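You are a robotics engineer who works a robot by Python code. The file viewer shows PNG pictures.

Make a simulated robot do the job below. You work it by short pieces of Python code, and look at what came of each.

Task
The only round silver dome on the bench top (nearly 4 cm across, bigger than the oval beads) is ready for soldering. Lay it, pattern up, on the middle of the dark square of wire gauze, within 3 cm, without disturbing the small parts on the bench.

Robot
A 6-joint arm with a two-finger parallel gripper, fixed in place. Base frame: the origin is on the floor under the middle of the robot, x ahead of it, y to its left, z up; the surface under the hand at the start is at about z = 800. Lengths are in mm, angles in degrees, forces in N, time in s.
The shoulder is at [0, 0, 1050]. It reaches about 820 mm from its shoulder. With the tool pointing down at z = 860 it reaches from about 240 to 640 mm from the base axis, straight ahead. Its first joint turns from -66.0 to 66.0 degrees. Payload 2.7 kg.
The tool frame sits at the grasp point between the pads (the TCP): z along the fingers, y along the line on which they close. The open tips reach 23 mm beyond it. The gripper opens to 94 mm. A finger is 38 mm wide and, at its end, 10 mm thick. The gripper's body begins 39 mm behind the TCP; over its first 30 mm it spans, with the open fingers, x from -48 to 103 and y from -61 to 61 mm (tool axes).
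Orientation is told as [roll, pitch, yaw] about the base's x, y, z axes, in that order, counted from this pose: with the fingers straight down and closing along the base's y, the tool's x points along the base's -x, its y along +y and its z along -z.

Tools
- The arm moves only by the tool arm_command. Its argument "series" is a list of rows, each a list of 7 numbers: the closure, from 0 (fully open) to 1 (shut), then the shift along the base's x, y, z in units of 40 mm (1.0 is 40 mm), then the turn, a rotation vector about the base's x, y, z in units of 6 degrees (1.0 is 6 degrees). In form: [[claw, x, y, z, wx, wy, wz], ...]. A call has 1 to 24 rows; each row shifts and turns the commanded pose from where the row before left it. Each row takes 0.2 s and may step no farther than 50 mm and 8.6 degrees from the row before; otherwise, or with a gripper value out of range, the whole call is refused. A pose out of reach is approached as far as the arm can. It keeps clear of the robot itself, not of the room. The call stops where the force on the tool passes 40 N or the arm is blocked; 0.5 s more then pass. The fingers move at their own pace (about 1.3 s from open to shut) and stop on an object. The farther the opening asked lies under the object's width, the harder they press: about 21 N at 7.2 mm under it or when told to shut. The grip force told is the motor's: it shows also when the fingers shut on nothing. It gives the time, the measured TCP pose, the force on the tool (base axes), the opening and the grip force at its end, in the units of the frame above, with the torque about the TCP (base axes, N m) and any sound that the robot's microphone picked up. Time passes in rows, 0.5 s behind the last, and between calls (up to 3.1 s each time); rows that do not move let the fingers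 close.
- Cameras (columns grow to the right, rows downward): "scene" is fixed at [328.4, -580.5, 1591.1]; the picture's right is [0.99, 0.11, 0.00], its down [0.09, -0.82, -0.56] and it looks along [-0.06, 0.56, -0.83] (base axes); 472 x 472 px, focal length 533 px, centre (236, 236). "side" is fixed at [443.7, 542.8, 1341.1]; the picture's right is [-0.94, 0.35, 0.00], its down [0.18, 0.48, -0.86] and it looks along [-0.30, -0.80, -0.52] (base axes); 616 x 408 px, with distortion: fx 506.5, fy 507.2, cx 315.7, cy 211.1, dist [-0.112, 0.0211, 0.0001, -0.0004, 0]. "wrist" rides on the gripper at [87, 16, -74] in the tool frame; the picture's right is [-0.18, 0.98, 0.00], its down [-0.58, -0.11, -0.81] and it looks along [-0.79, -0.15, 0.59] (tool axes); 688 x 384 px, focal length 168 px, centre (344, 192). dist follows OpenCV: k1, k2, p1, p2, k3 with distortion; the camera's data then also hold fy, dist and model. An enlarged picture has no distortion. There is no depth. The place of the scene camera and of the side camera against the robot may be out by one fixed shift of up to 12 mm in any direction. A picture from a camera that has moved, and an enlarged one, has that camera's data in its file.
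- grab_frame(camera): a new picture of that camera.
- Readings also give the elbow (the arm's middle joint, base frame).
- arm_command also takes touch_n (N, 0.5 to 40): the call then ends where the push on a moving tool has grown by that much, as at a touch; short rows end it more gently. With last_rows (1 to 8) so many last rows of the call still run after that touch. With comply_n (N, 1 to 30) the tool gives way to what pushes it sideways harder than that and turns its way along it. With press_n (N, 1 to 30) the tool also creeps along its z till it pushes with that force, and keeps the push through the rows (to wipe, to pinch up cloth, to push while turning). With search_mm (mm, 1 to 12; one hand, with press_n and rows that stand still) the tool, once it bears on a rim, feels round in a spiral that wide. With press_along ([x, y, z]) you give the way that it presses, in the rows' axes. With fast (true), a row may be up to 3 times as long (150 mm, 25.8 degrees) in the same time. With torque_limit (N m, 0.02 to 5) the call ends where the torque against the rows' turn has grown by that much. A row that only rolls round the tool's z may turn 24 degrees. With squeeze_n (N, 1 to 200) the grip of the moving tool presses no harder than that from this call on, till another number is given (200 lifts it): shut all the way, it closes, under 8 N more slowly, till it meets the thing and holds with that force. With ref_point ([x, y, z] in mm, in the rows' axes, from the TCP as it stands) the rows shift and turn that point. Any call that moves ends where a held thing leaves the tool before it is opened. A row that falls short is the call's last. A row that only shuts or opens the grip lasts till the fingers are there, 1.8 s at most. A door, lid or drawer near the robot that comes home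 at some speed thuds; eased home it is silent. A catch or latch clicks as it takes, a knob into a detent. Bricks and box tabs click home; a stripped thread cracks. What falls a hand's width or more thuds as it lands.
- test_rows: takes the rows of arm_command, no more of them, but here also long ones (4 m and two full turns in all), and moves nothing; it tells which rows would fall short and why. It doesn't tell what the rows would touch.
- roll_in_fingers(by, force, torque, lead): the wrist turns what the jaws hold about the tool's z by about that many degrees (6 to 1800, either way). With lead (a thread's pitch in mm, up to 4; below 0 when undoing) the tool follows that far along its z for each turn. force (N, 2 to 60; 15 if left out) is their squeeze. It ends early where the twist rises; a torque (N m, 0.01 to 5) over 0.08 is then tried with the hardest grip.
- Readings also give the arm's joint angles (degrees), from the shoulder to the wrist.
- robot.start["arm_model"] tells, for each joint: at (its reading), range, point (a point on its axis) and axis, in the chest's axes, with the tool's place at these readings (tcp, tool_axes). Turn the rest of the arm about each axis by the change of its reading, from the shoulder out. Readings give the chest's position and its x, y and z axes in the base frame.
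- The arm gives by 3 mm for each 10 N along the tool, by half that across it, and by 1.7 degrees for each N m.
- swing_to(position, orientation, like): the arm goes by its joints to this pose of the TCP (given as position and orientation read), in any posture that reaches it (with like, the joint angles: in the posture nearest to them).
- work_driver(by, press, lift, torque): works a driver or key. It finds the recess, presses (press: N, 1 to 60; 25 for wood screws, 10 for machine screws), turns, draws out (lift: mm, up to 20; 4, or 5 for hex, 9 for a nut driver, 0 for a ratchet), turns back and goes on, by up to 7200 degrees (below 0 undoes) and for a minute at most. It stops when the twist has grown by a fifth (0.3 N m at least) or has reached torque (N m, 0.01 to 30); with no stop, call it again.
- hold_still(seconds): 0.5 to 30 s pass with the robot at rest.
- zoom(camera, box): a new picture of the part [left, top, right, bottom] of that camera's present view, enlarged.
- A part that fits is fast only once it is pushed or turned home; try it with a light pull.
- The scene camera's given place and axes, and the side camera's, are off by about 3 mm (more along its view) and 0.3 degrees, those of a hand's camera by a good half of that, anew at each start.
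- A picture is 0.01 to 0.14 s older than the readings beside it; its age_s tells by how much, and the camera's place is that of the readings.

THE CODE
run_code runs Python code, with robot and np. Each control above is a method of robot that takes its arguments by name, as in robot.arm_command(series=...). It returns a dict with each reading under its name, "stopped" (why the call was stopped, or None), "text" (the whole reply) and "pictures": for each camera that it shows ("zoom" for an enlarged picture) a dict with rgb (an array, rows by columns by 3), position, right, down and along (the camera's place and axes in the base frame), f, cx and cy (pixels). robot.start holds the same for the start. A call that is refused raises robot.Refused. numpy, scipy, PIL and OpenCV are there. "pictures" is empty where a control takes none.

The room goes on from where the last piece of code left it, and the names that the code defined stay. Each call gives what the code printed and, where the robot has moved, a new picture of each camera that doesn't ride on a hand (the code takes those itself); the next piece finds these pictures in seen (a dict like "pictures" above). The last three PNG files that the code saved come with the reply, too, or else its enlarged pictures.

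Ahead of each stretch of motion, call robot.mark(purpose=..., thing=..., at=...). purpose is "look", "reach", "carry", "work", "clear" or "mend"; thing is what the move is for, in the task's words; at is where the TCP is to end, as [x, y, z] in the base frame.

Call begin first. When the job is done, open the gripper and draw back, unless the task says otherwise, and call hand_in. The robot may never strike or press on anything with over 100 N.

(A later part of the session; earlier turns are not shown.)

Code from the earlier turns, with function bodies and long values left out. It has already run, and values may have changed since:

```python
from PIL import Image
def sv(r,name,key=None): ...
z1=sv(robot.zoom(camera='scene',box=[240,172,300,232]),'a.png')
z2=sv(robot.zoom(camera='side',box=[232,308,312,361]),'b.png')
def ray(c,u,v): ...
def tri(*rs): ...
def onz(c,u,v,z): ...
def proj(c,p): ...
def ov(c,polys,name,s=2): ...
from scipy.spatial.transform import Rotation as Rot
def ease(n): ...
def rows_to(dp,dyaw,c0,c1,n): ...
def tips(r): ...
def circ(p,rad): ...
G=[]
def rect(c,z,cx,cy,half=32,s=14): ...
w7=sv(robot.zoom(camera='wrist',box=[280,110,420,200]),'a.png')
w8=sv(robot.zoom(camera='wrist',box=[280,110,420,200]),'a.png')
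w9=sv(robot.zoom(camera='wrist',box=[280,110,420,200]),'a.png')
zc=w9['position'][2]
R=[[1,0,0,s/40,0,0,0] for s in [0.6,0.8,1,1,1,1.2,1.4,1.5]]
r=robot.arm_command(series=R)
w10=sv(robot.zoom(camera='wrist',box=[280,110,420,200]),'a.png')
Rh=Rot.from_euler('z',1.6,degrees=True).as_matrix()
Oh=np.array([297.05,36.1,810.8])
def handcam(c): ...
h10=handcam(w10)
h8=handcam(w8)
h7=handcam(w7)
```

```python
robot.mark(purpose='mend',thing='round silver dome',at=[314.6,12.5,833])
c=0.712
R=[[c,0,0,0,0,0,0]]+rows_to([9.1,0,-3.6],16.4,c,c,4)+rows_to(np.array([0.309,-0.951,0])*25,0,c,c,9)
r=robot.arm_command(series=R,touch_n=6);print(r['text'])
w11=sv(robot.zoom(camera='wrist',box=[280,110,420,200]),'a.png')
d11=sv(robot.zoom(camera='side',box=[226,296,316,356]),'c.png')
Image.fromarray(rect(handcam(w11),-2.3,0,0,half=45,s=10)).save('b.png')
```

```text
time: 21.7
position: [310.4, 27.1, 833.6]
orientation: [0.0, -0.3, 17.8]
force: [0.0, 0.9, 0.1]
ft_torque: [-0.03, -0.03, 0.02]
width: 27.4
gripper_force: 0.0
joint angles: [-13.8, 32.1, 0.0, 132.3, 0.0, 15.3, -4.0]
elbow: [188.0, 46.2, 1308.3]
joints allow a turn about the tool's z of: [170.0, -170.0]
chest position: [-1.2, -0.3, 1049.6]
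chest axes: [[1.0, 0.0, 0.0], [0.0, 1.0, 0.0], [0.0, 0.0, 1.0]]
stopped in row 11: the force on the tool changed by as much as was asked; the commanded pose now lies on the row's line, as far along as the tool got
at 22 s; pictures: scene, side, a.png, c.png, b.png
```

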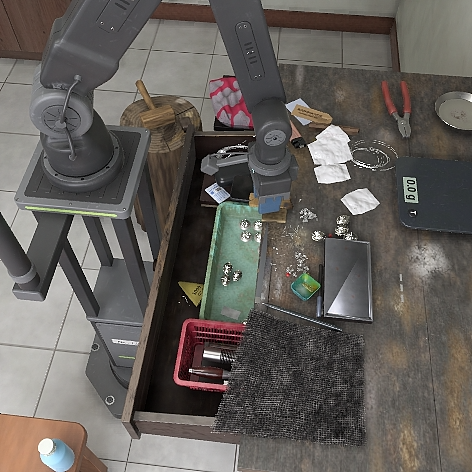

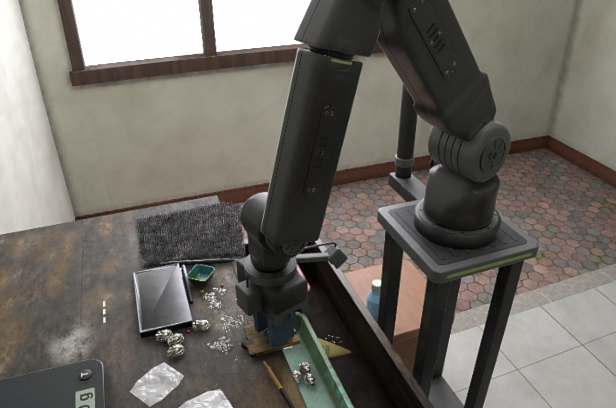

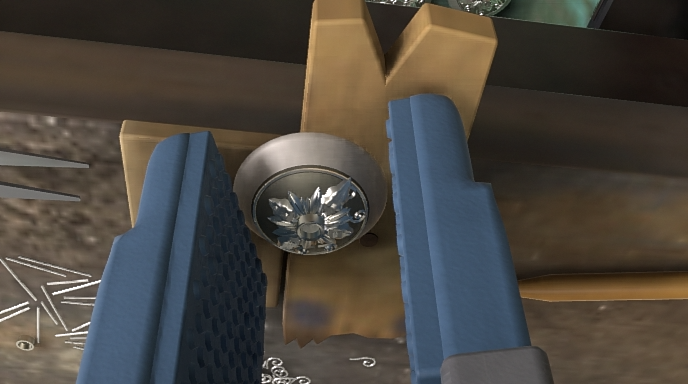

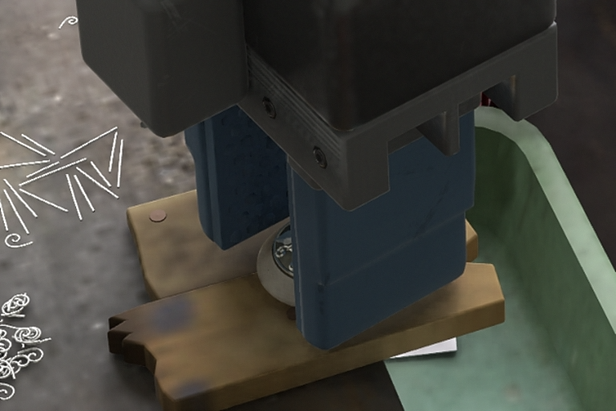

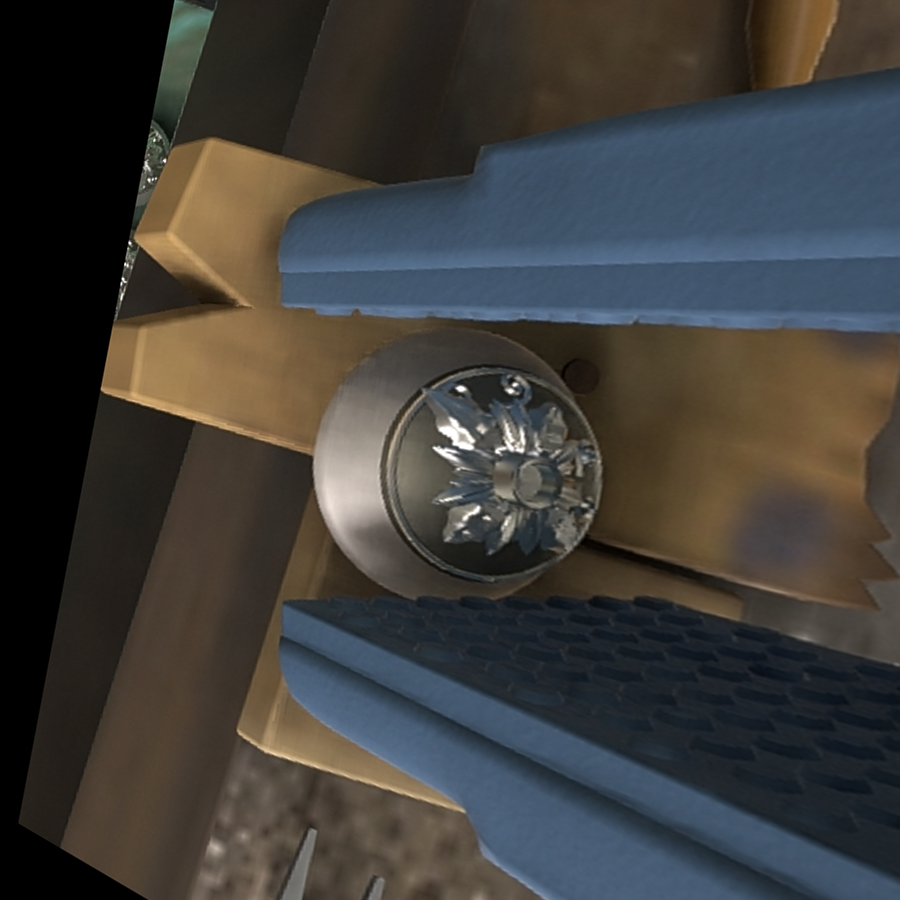

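```python
w12=sv(robot.zoom(camera='wrist',box=[295,125,395,181]),'a.png')
Image.fromarray(rect(handcam(w12),-2.8,0,0,half=25,s=18)).save('a.png')
s12=sv(robot.zoom(camera='scene',box=[235,180,315,260]),'b.png')
d12=sv(robot.zoom(camera='side',box=[242,316,308,360]),'c.png')
```

```text
at 22 s; pictures: a.png, b.png, c.png
```

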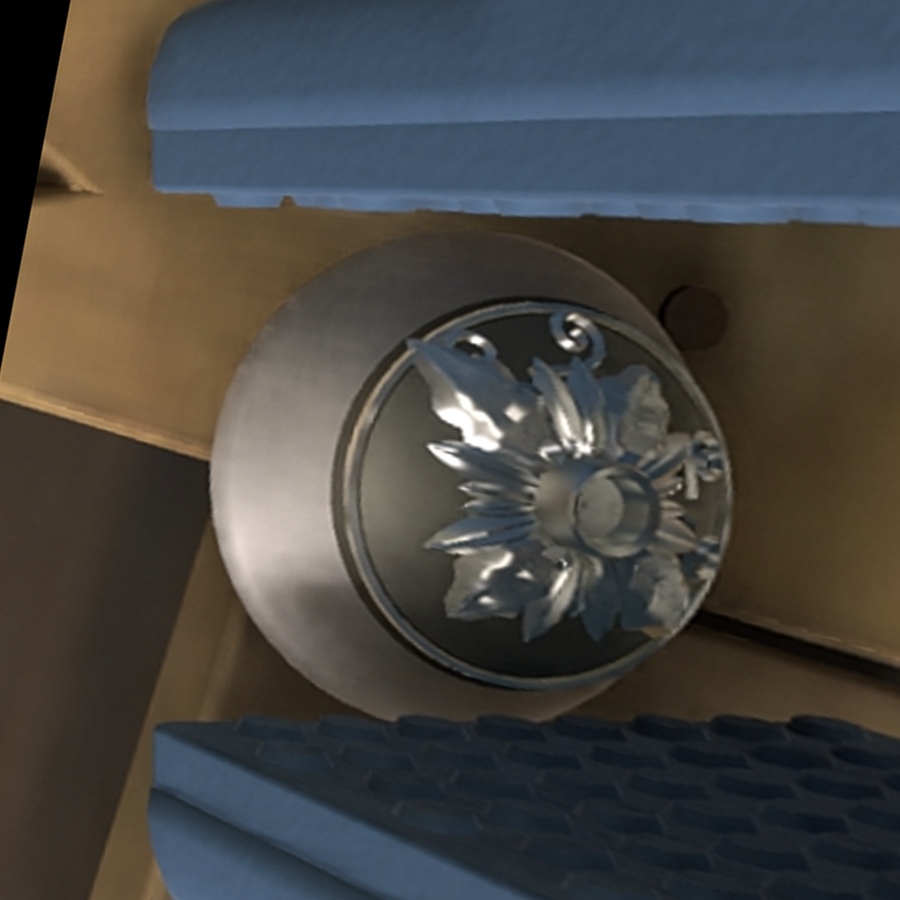

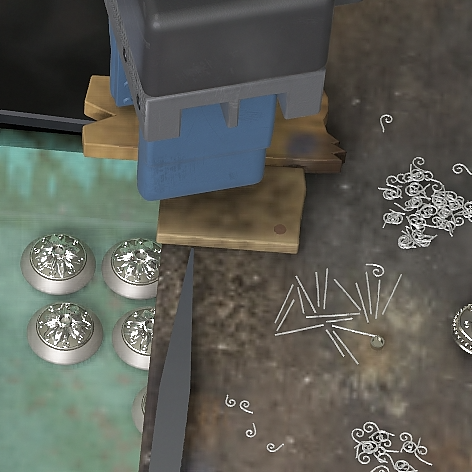

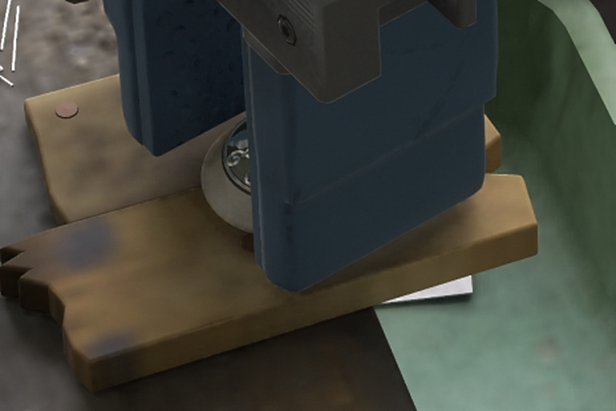

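```python
u=np.array([0.309,-0.951,0])
R=[[c,*(u*s/40),0,0,0] for s in [1,1.3,1.3,1.3,1.3,1.3,1.3,1.3,1.3,1.3,1.3,1]]
r=robot.arm_command(series=R,touch_n=6);print(r['text'])
w13=sv(robot.zoom(camera='wrist',box=[280,110,420,200]),'a.png')
d13=sv(robot.zoom(camera='side',box=[226,296,316,356]),'c.png')
Image.fromarray(rect(handcam(w13),-2.8,0,0,half=45,s=10)).save('b.png')
```

```text
time: 24.6
position: [315.1, 12.0, 832.4]
orientation: [0.0, -0.3, 17.8]
force: [0.7, -0.9, 0.7]
ft_torque: [0.0, -0.03, -0.04]
width: 27.4
gripper_force: 0.1
joint angles: [-11.1, 32.3, 0.0, 131.6, 0.3, 15.8, -7.0]
elbow: [188.9, 37.6, 1304.6]
joints allow a turn about the tool's z of: [180.0, -160.0]
chest position: [-1.2, -0.3, 1049.6]
chest axes: [[1.0, 0.0, 0.0], [0.0, 1.0, 0.0], [0.0, 0.0, 1.0]]
at 25 s; pictures: scene, side, a.png, c.png, b.png
```

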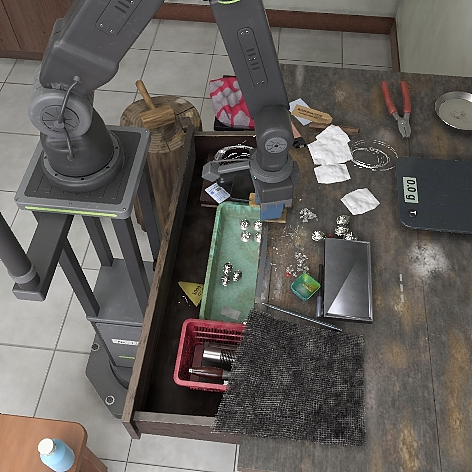

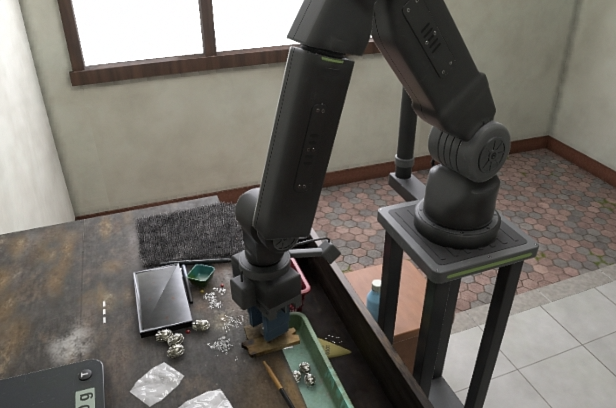

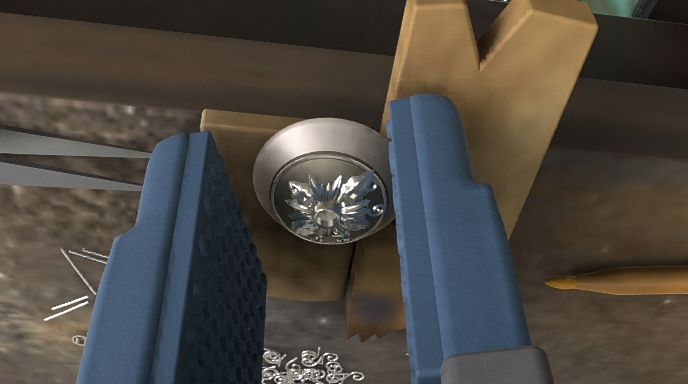

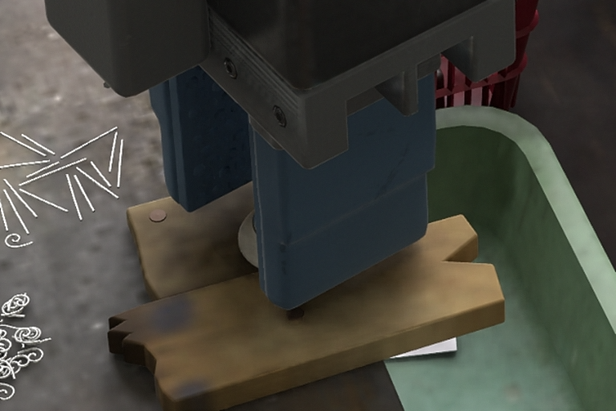

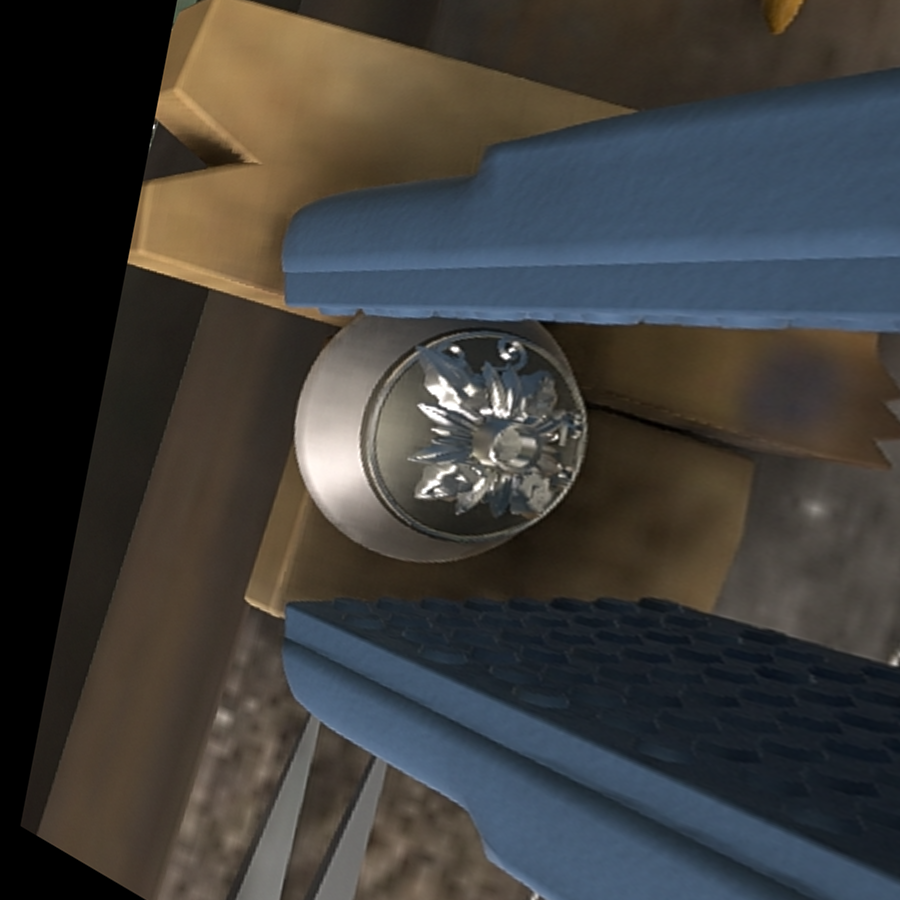

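```python
robot.mark(purpose='reach',thing='round silver dome',at=[313.3,1.7,828.5])
c2=0.6
R=[[c,0,0,4/40,0,0,0]]+rows_to([-1.5,-10.7,0],73,c2,c2,14)
R[1][3]=2/40
for i in(-3,-2,-1):R[i][3]=-2/40
r=robot.arm_command(series=R);print(r['text'])
w14=sv(robot.zoom(camera='wrist',box=[280,110,420,200]),'a.png')
d14=sv(robot.zoom(camera='side',box=[242,310,308,354]),'c.png')
Image.fromarray(rect(handcam(w14),-2.8,0,0,half=45,s=10)).save('b.png')
s14=sv(robot.zoom(camera='scene',box=[235,182,295,242]),'a.png')
```

```text
time: 28.0
position: [313.6, 1.6, 834.1]
orientation: [0.1, -0.4, 91.0]
force: [-0.3, 0.1, 1.1]
ft_torque: [0.02, -0.01, 0.01]
width: 37.0
gripper_force: 0.1
joint angles: [-9.0, 32.4, 0.0, 131.5, 1.4, 16.2, -83.3]
elbow: [192.1, 28.9, 1303.3]
joints allow a turn about the tool's z of: [250.0, -90.0]
chest position: [-1.2, -0.3, 1049.6]
chest axes: [[1.0, 0.0, 0.0], [0.0, 1.0, 0.0], [0.0, 0.0, 1.0]]
at 28 s; pictures: scene, side, c.png, b.png, a.png
```

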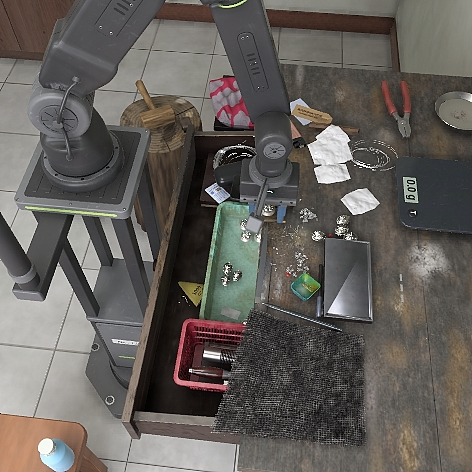

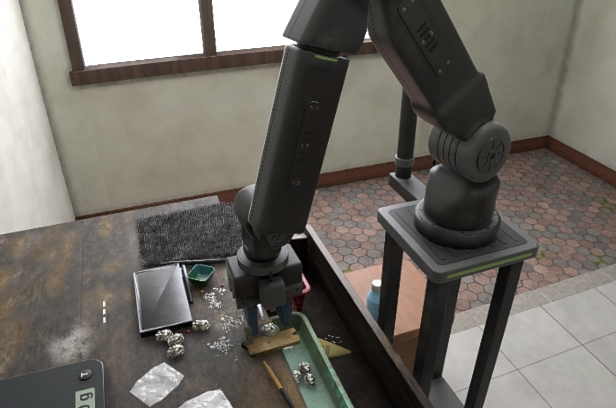

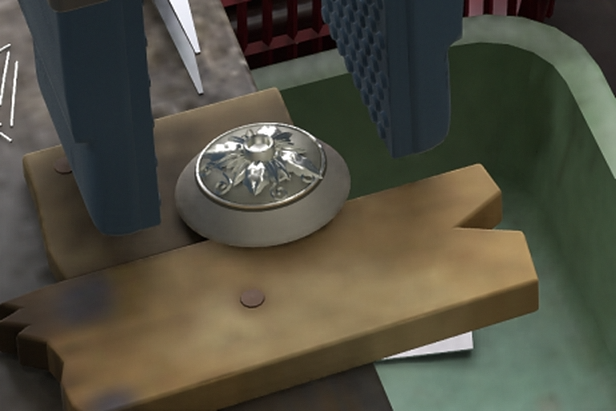

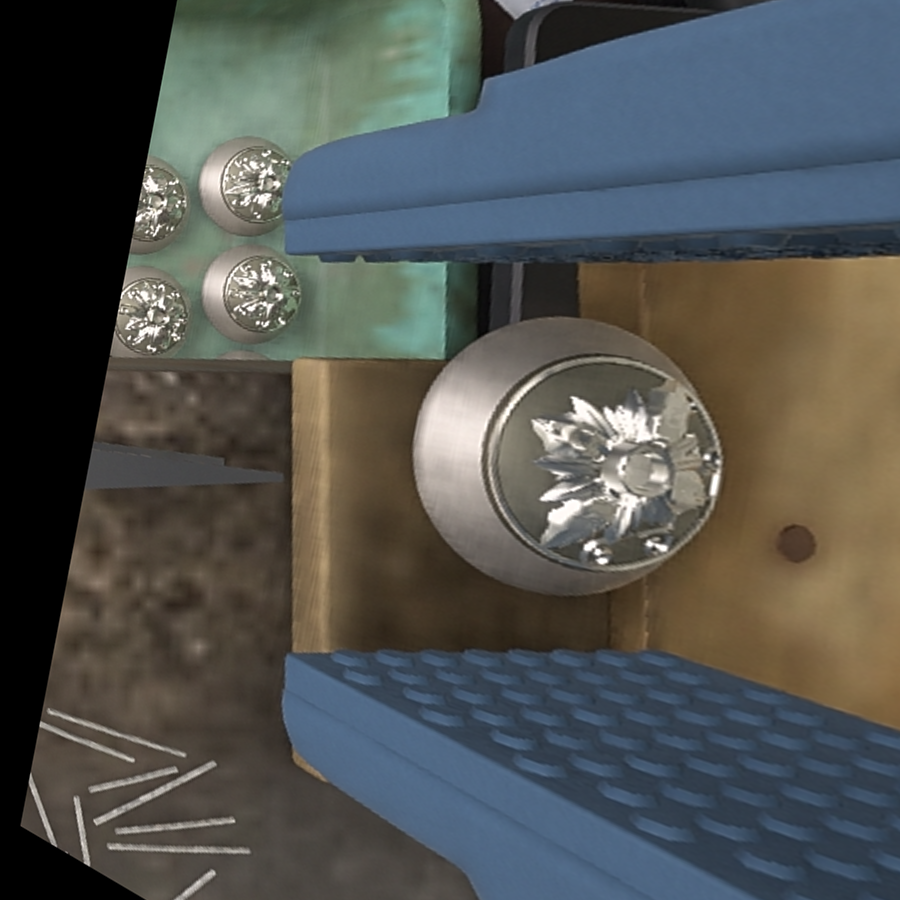

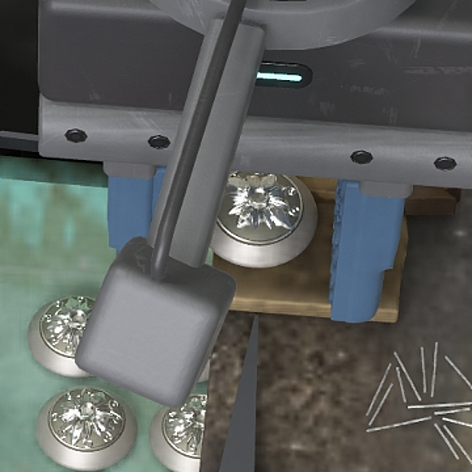

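```python
R=[[c2,0,(-0.4/40 if i<2 else 0),-s/40,0,0,0] for i,s in enumerate([1.2,1.2,1,0.8,0.5,0.4,0.4,0.4,0.4,0.4,0.4,0.4,0.4])]
r=robot.arm_command(series=R,touch_n=2.5);print(r['text'])
w15=sv(robot.zoom(camera='wrist',box=[280,110,420,200]),'a.png')
d15=sv(robot.zoom(camera='side',box=[242,310,308,354]),'c.png')
Image.fromarray(rect(handcam(w15),0,0,0,half=45,s=10)).save('b.png')
s15=sv(robot.zoom(camera='scene',box=[235,182,295,242]),'a.png');print(w14['position'],w15['position'])
```

```text
time: 30.0
position: [313.9, 0.5, 828.0]
orientation: [0.1, -0.4, 90.9]
force: [-0.2, 0.2, 0.0]
ft_torque: [-0.01, -0.01, -0.01]
width: 37.0
gripper_force: 0.2
joint angles: [-8.8, 33.4, 0.0, 131.3, 1.4, 15.3, -83.4]
elbow: [195.6, 34.0, 1299.1]
joints allow a turn about the tool's z of: [250.0, -90.0]
chest position: [-1.2, -0.3, 1049.6]
chest axes: [[1.0, 0.0, 0.0], [0.0, 1.0, 0.0], [0.0, 0.0, 1.0]]
stopped in row 8: the force on the tool changed by as much as was asked; the commanded pose now lies on the row's line, as far along as the tool got
[299.8 -86.3 906.8] [299.7 -87.5 900.5]
at 30 s; pictures: scene, side, c.png, b.png, a.png
```

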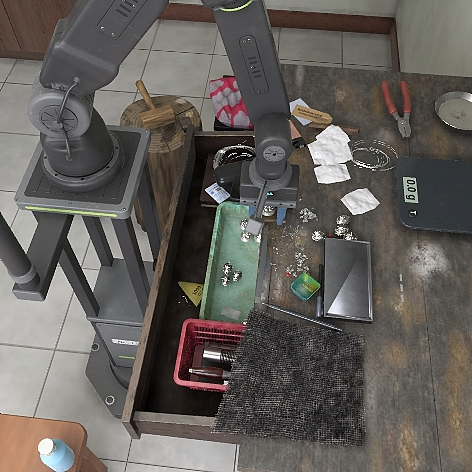

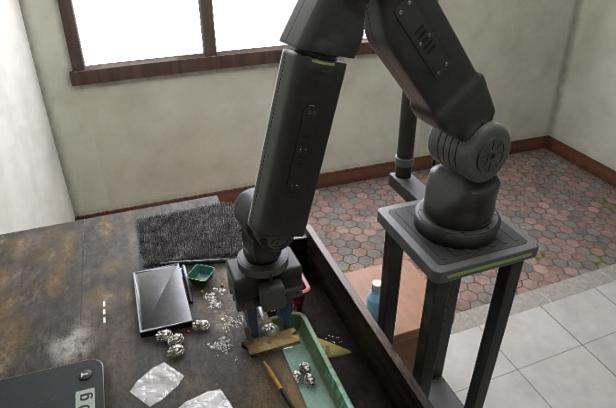

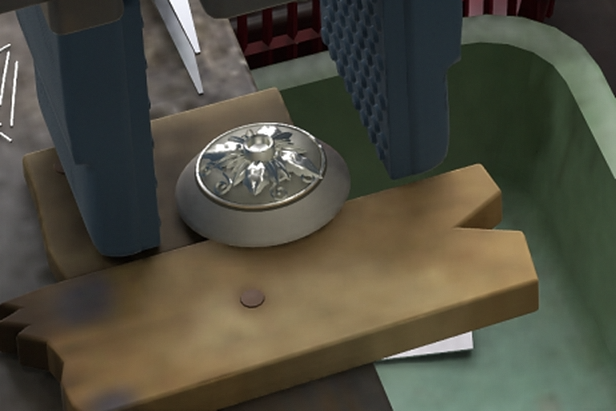

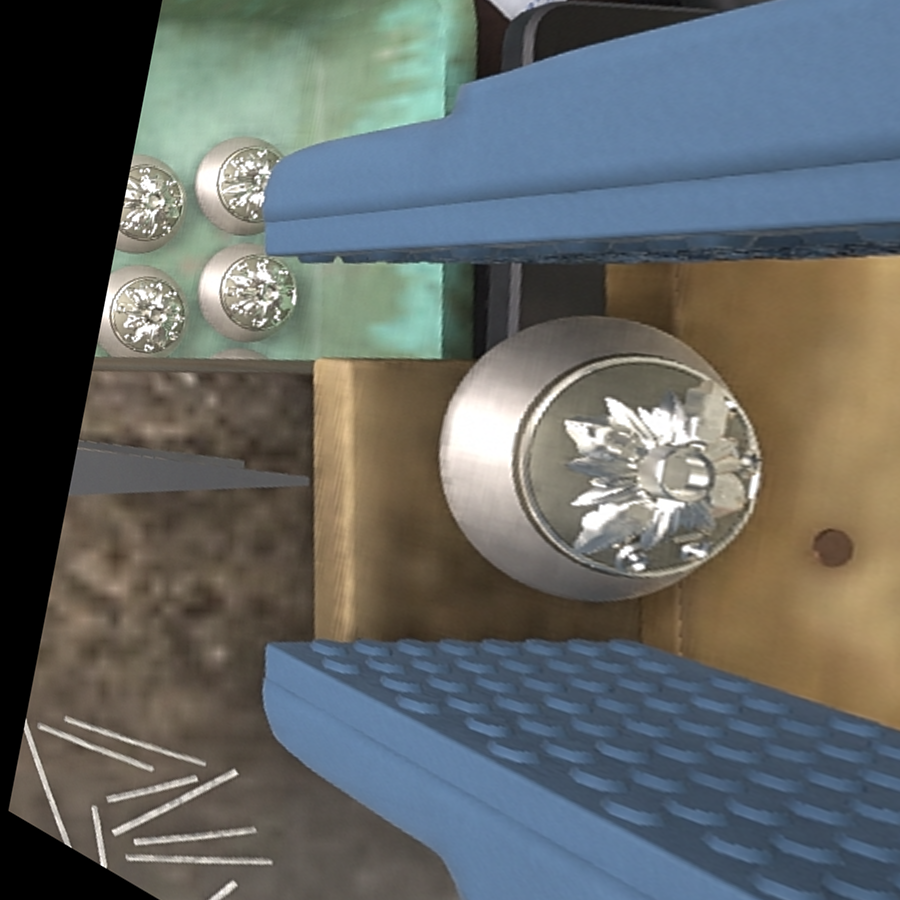

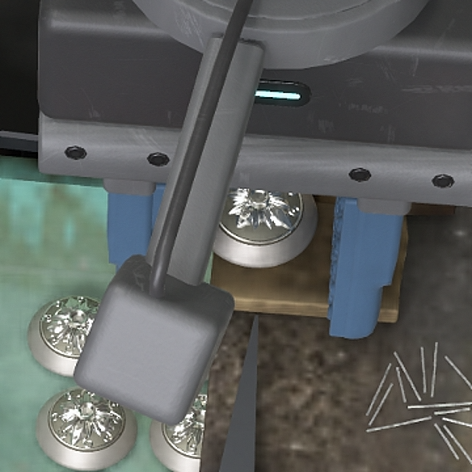

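```python
r=robot.arm_command(series=[[1,0,0,0,0,0,0]],squeeze_n=4.5);print(r['text'])
w16=sv(robot.zoom(camera='wrist',box=[280,110,420,200]),'a.png')
d16=sv(robot.zoom(camera='side',box=[242,310,308,354]),'c.png')
Image.fromarray(rect(handcam(w16),0,0,0,half=45,s=10)).save('b.png')
```

```text
time: 31.4
position: [314.0, 0.5, 828.0]
orientation: [0.1, -0.4, 90.9]
force: [0.3, -0.5, -0.2]
mean force: [-0.08, 0.21, -0.03]
ft_torque: [-0.03, 0.0, 0.03]
width: 27.3
gripper_force: 5.3
joint angles: [-8.8, 33.4, 0.0, 131.3, 1.4, 15.4, -83.4]
elbow: [195.6, 34.0, 1299.1]
joints allow a turn about the tool's z of: [250.0, -90.0]
chest position: [-1.2, -0.3, 1049.6]
chest axes: [[1.0, 0.0, 0.0], [0.0, 1.0, 0.0], [0.0, 0.0, 1.0]]
at 31 s; pictures: scene, side, a.png, c.png, b.png
```

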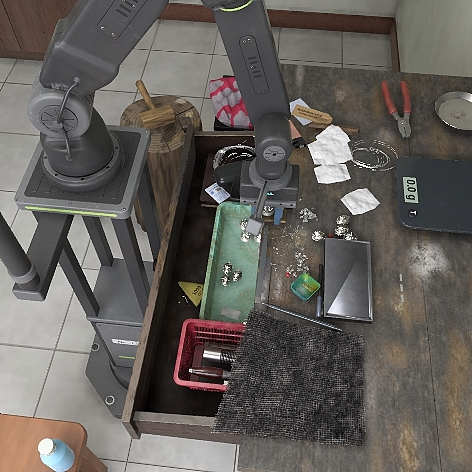

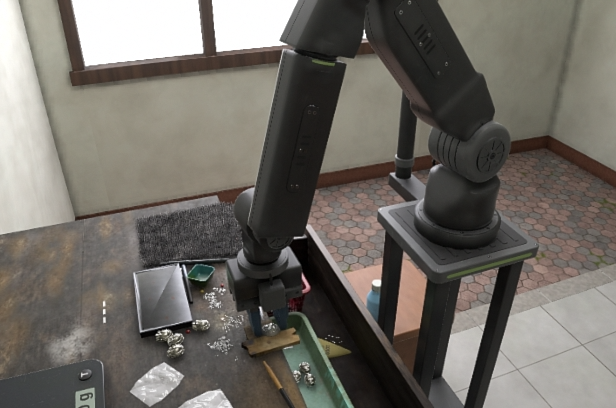

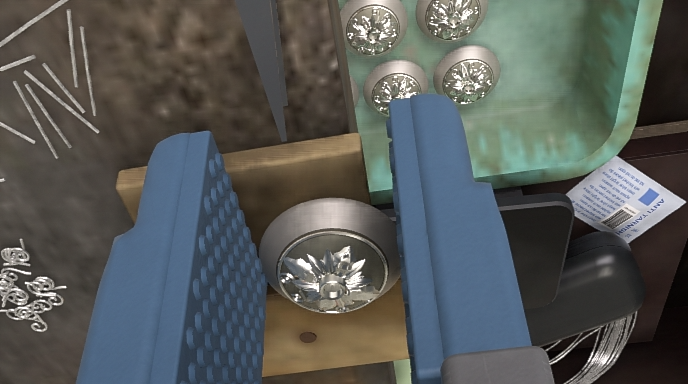

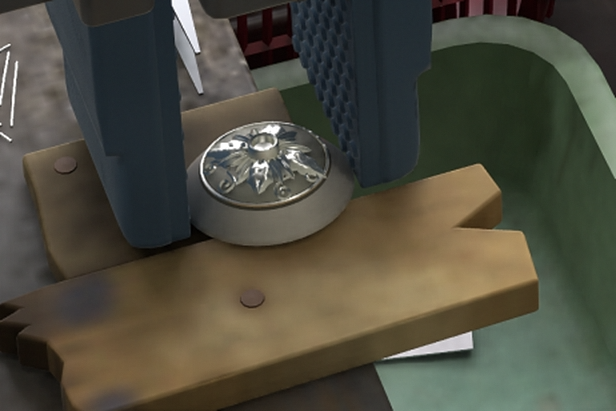

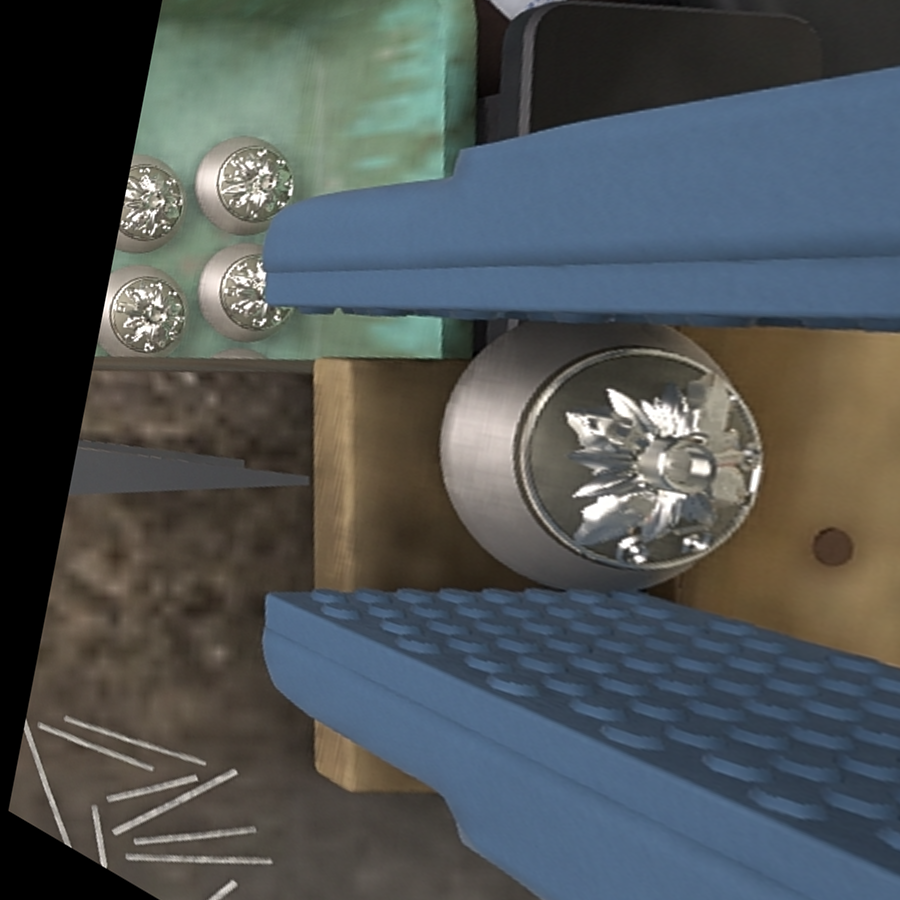

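```python
robot.mark(purpose='carry',thing='round silver dome',at=[381,-308,826])
r=robot.arm_command(series=[[1,0,0,s/40,0,0,0] for s in [1,2.5,4.5,6,6]]);print(r['text'])
w17=sv(robot.zoom(camera='wrist',box=[280,110,420,200]),'a.png')
if r['stopped'] is None and r['width']>26.3:
    n=14
    R=rows_to([67.4,-309,0],0,1,1,n)
    dz=[9,10,8,4,1,0,0,0,0,-2,-6,-9,-9,-6]
    for row,d in zip(R,dz): row[3]=d/40
    print(robot.test_rows(series=R)['text'])
    r=robot.arm_command(series=R);print(r['text'])
    w18=sv(robot.zoom(camera='wrist',box=[280,110,420,200]),'b.png')
    w19=sv(robot.grab_frame(camera='wrist'),'c.png')
```

```text
time: 32.9
position: [312.3, 0.0, 848.3]
orientation: [0.1, -0.4, 90.9]
force: [-0.6, -0.5, 0.7]
ft_torque: [0.0, 0.0, 0.01]
width: 27.3
gripper_force: 5.1
joint angles: [-8.8, 29.4, 0.0, 132.0, 1.2, 18.7, -83.1]
elbow: [178.8, 25.0, 1313.8]
joints allow a turn about the tool's z of: [250.0, -90.0]
chest position: [-1.2, -0.3, 1049.6]
chest axes: [[1.0, 0.0, 0.0], [0.0, 1.0, 0.0], [0.0, 0.0, 1.0]]
every row is in reach
time: 36.0
position: [382.1, -308.8, 846.9]
orientation: [0.1, -0.4, 90.9]
force: [0.3, 0.8, -0.6]
ft_torque: [-0.02, 0.0, 0.01]
width: 27.3
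gripper_force: 4.7
joint angles: [33.4, 48.2, 0.0, 90.6, 0.4, 41.5, -124.6]
elbow: [215.1, -141.9, 1242.0]
joints allow a turn about the tool's z of: [290.0, -40.0]
chest position: [-1.2, -0.3, 1049.6]
chest axes: [[1.0, 0.0, 0.0], [0.0, 1.0, 0.0], [0.0, 0.0, 1.0]]
at 36 s; pictures: scene, side, a.png, b.png, c.png
```

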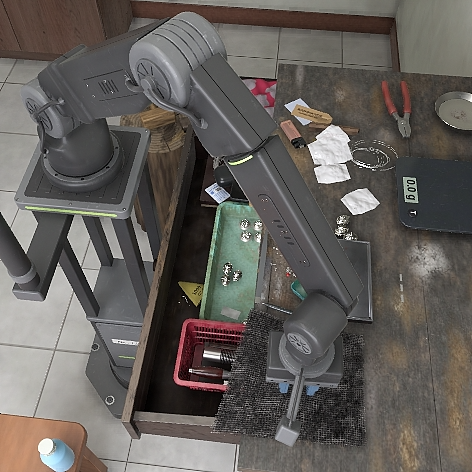

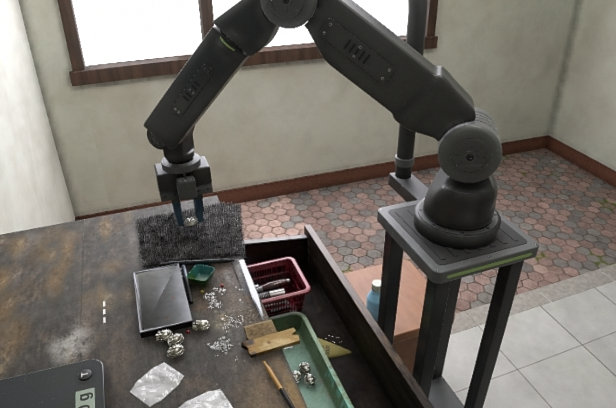

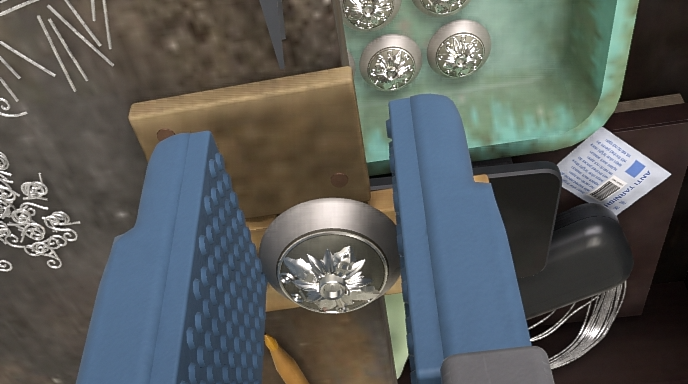

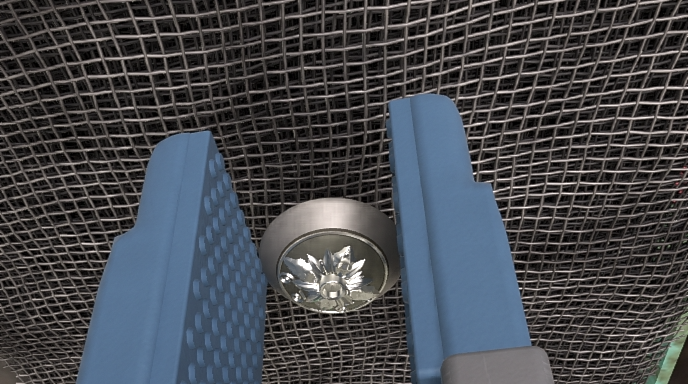

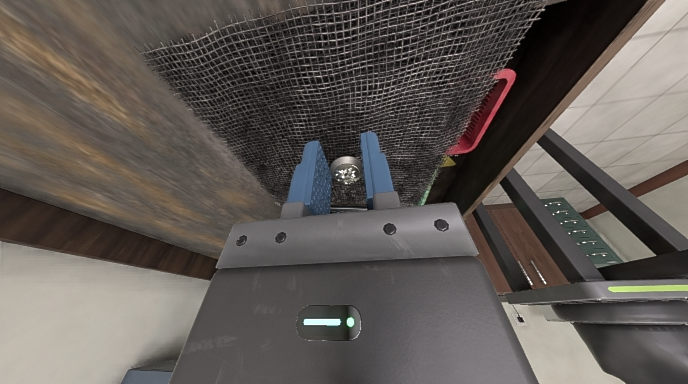

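```python
R=[[1,0,0,-s/40,0,0,0] for s in [2.5,3.5,3,2.5,2,1.5]+[1]*13]
r=robot.arm_command(series=R,touch_n=2);print(r['text'])
w20=sv(robot.zoom(camera='wrist',box=[280,110,420,200]),'a.png')
d20=sv(robot.zoom(camera='side',box=[120,185,270,285]),'b.png')
```

```text
time: 38.9
position: [381.2, -307.6, 828.7]
orientation: [0.1, -0.3, 90.8]
force: [-1.0, -0.1, 1.0]
ft_torque: [0.03, -0.05, 0.01]
width: 27.3
gripper_force: 5.3
joint angles: [33.4, 50.5, 0.0, 90.2, 0.4, 39.5, -124.5]
elbow: [222.1, -147.6, 1231.2]
joints allow a turn about the tool's z of: [290.0, -40.0]
chest position: [-1.2, -0.3, 1049.6]
chest axes: [[1.0, 0.0, 0.0], [0.0, 1.0, 0.0], [0.0, 0.0, 1.0]]
stopped in row 12: the force on the tool changed by as much as was asked; the commanded pose now lies on the row's line, as far along as the tool got
at 39 s; pictures: scene, side, a.png, b.png
```

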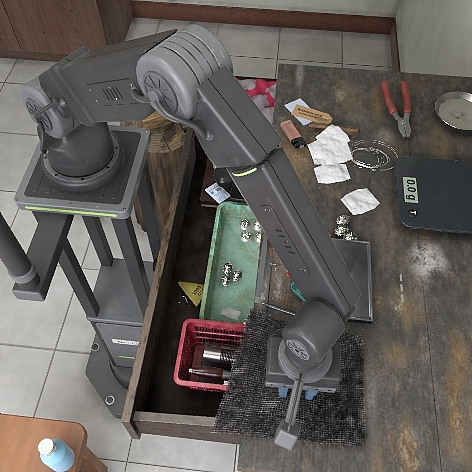

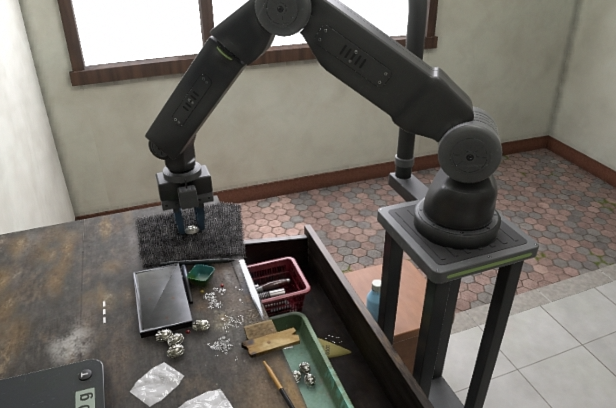

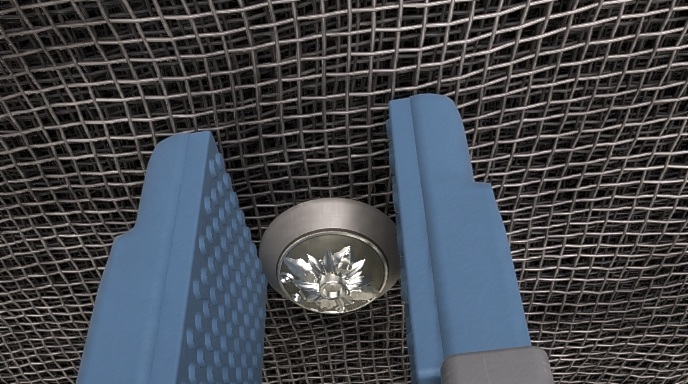

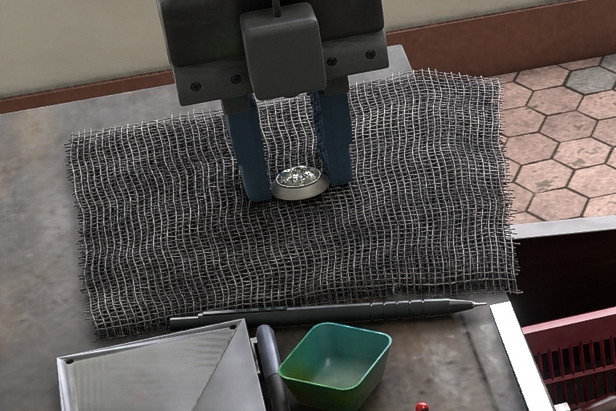

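```python
robot.mark(purpose='clear',thing='round silver dome',at=[381,-308,979])
R=[[0.55,0,0,0,0,0,0]]+rows_to([0,0,150],0,0.55,0.55,9)
for row in R[3:]:row[0]=0
r=robot.arm_command(series=R);print(r['text'])
e1=sv(robot.zoom(camera='scene',box=[200,280,390,470]),'a.png')
e2=sv(robot.zoom(camera='side',box=[120,185,270,285]),'b.png')
e3=sv(robot.zoom(camera='side',box=[130,270,340,408]),'c.png')
```

```text
time: 41.8
position: [381.5, -307.5, 980.2]
orientation: [0.0, -0.3, 90.8]
force: [-0.3, -0.8, -0.1]
ft_torque: [0.03, -0.01, 0.0]
width: 94.0
gripper_force: 0.1
joint angles: [33.3, 34.1, 0.0, 88.2, 0.3, 57.9, -124.3]
elbow: [168.1, -113.0, 1300.1]
joints allow a turn about the tool's z of: [290.0, -40.0]
chest position: [-1.2, -0.3, 1049.6]
chest axes: [[1.0, 0.0, 0.0], [0.0, 1.0, 0.0], [0.0, 0.0, 1.0]]
at 42 s; pictures: scene, side, a.png, b.png, c.png
```

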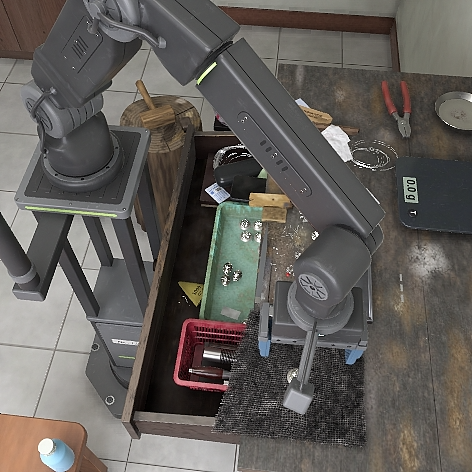

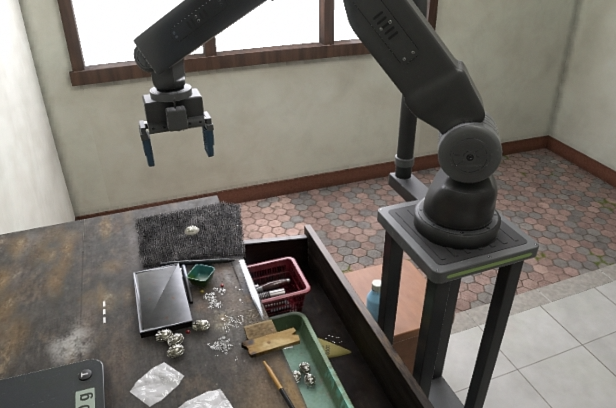

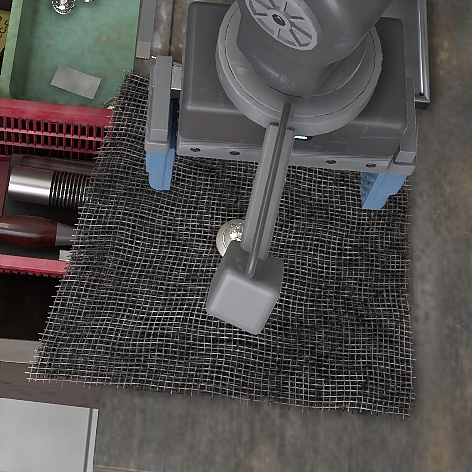

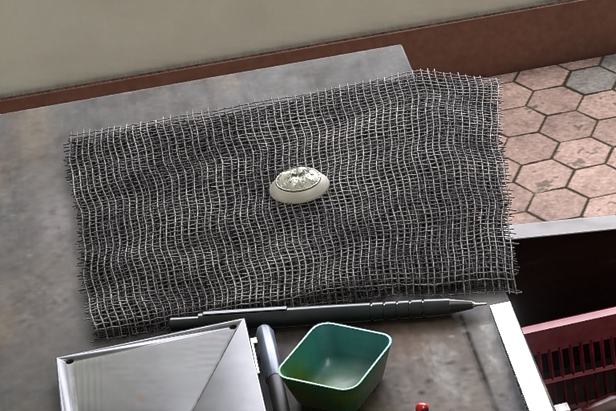

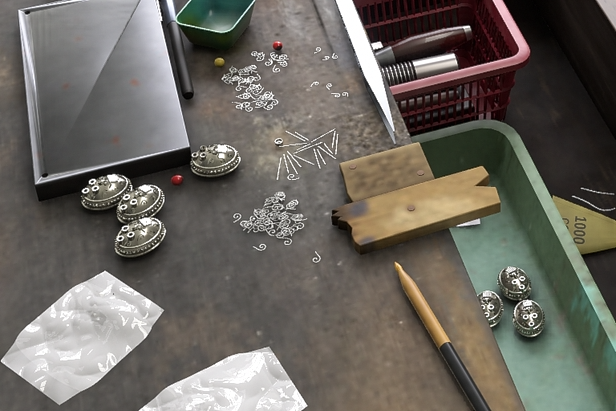

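```python
p,_=tri(ray(e1,237,240),ray(e2,299,188));print(p,np.mean(G,0),np.linalg.norm((p-np.mean(G,0))[:2]))
e4=sv(robot.zoom(camera='wrist',box=[220,10,460,145]),'a.png')
```

```text
[ 385.1 -296.3  808.1] [ 387.1 -294.6  801.8] 2.6609563222284827
at 42 s; pictures: a.png
```

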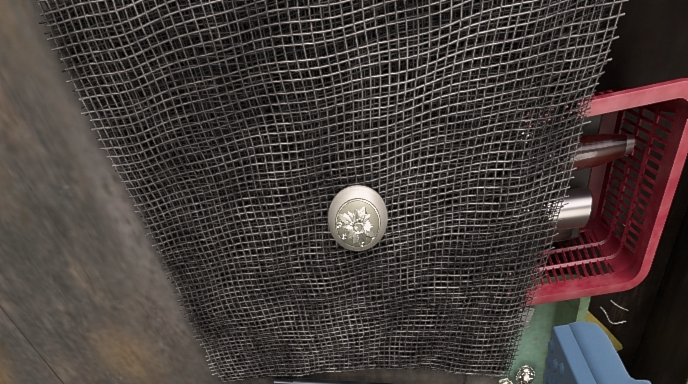

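Request:
hand_in()

```text
Handed in.
```

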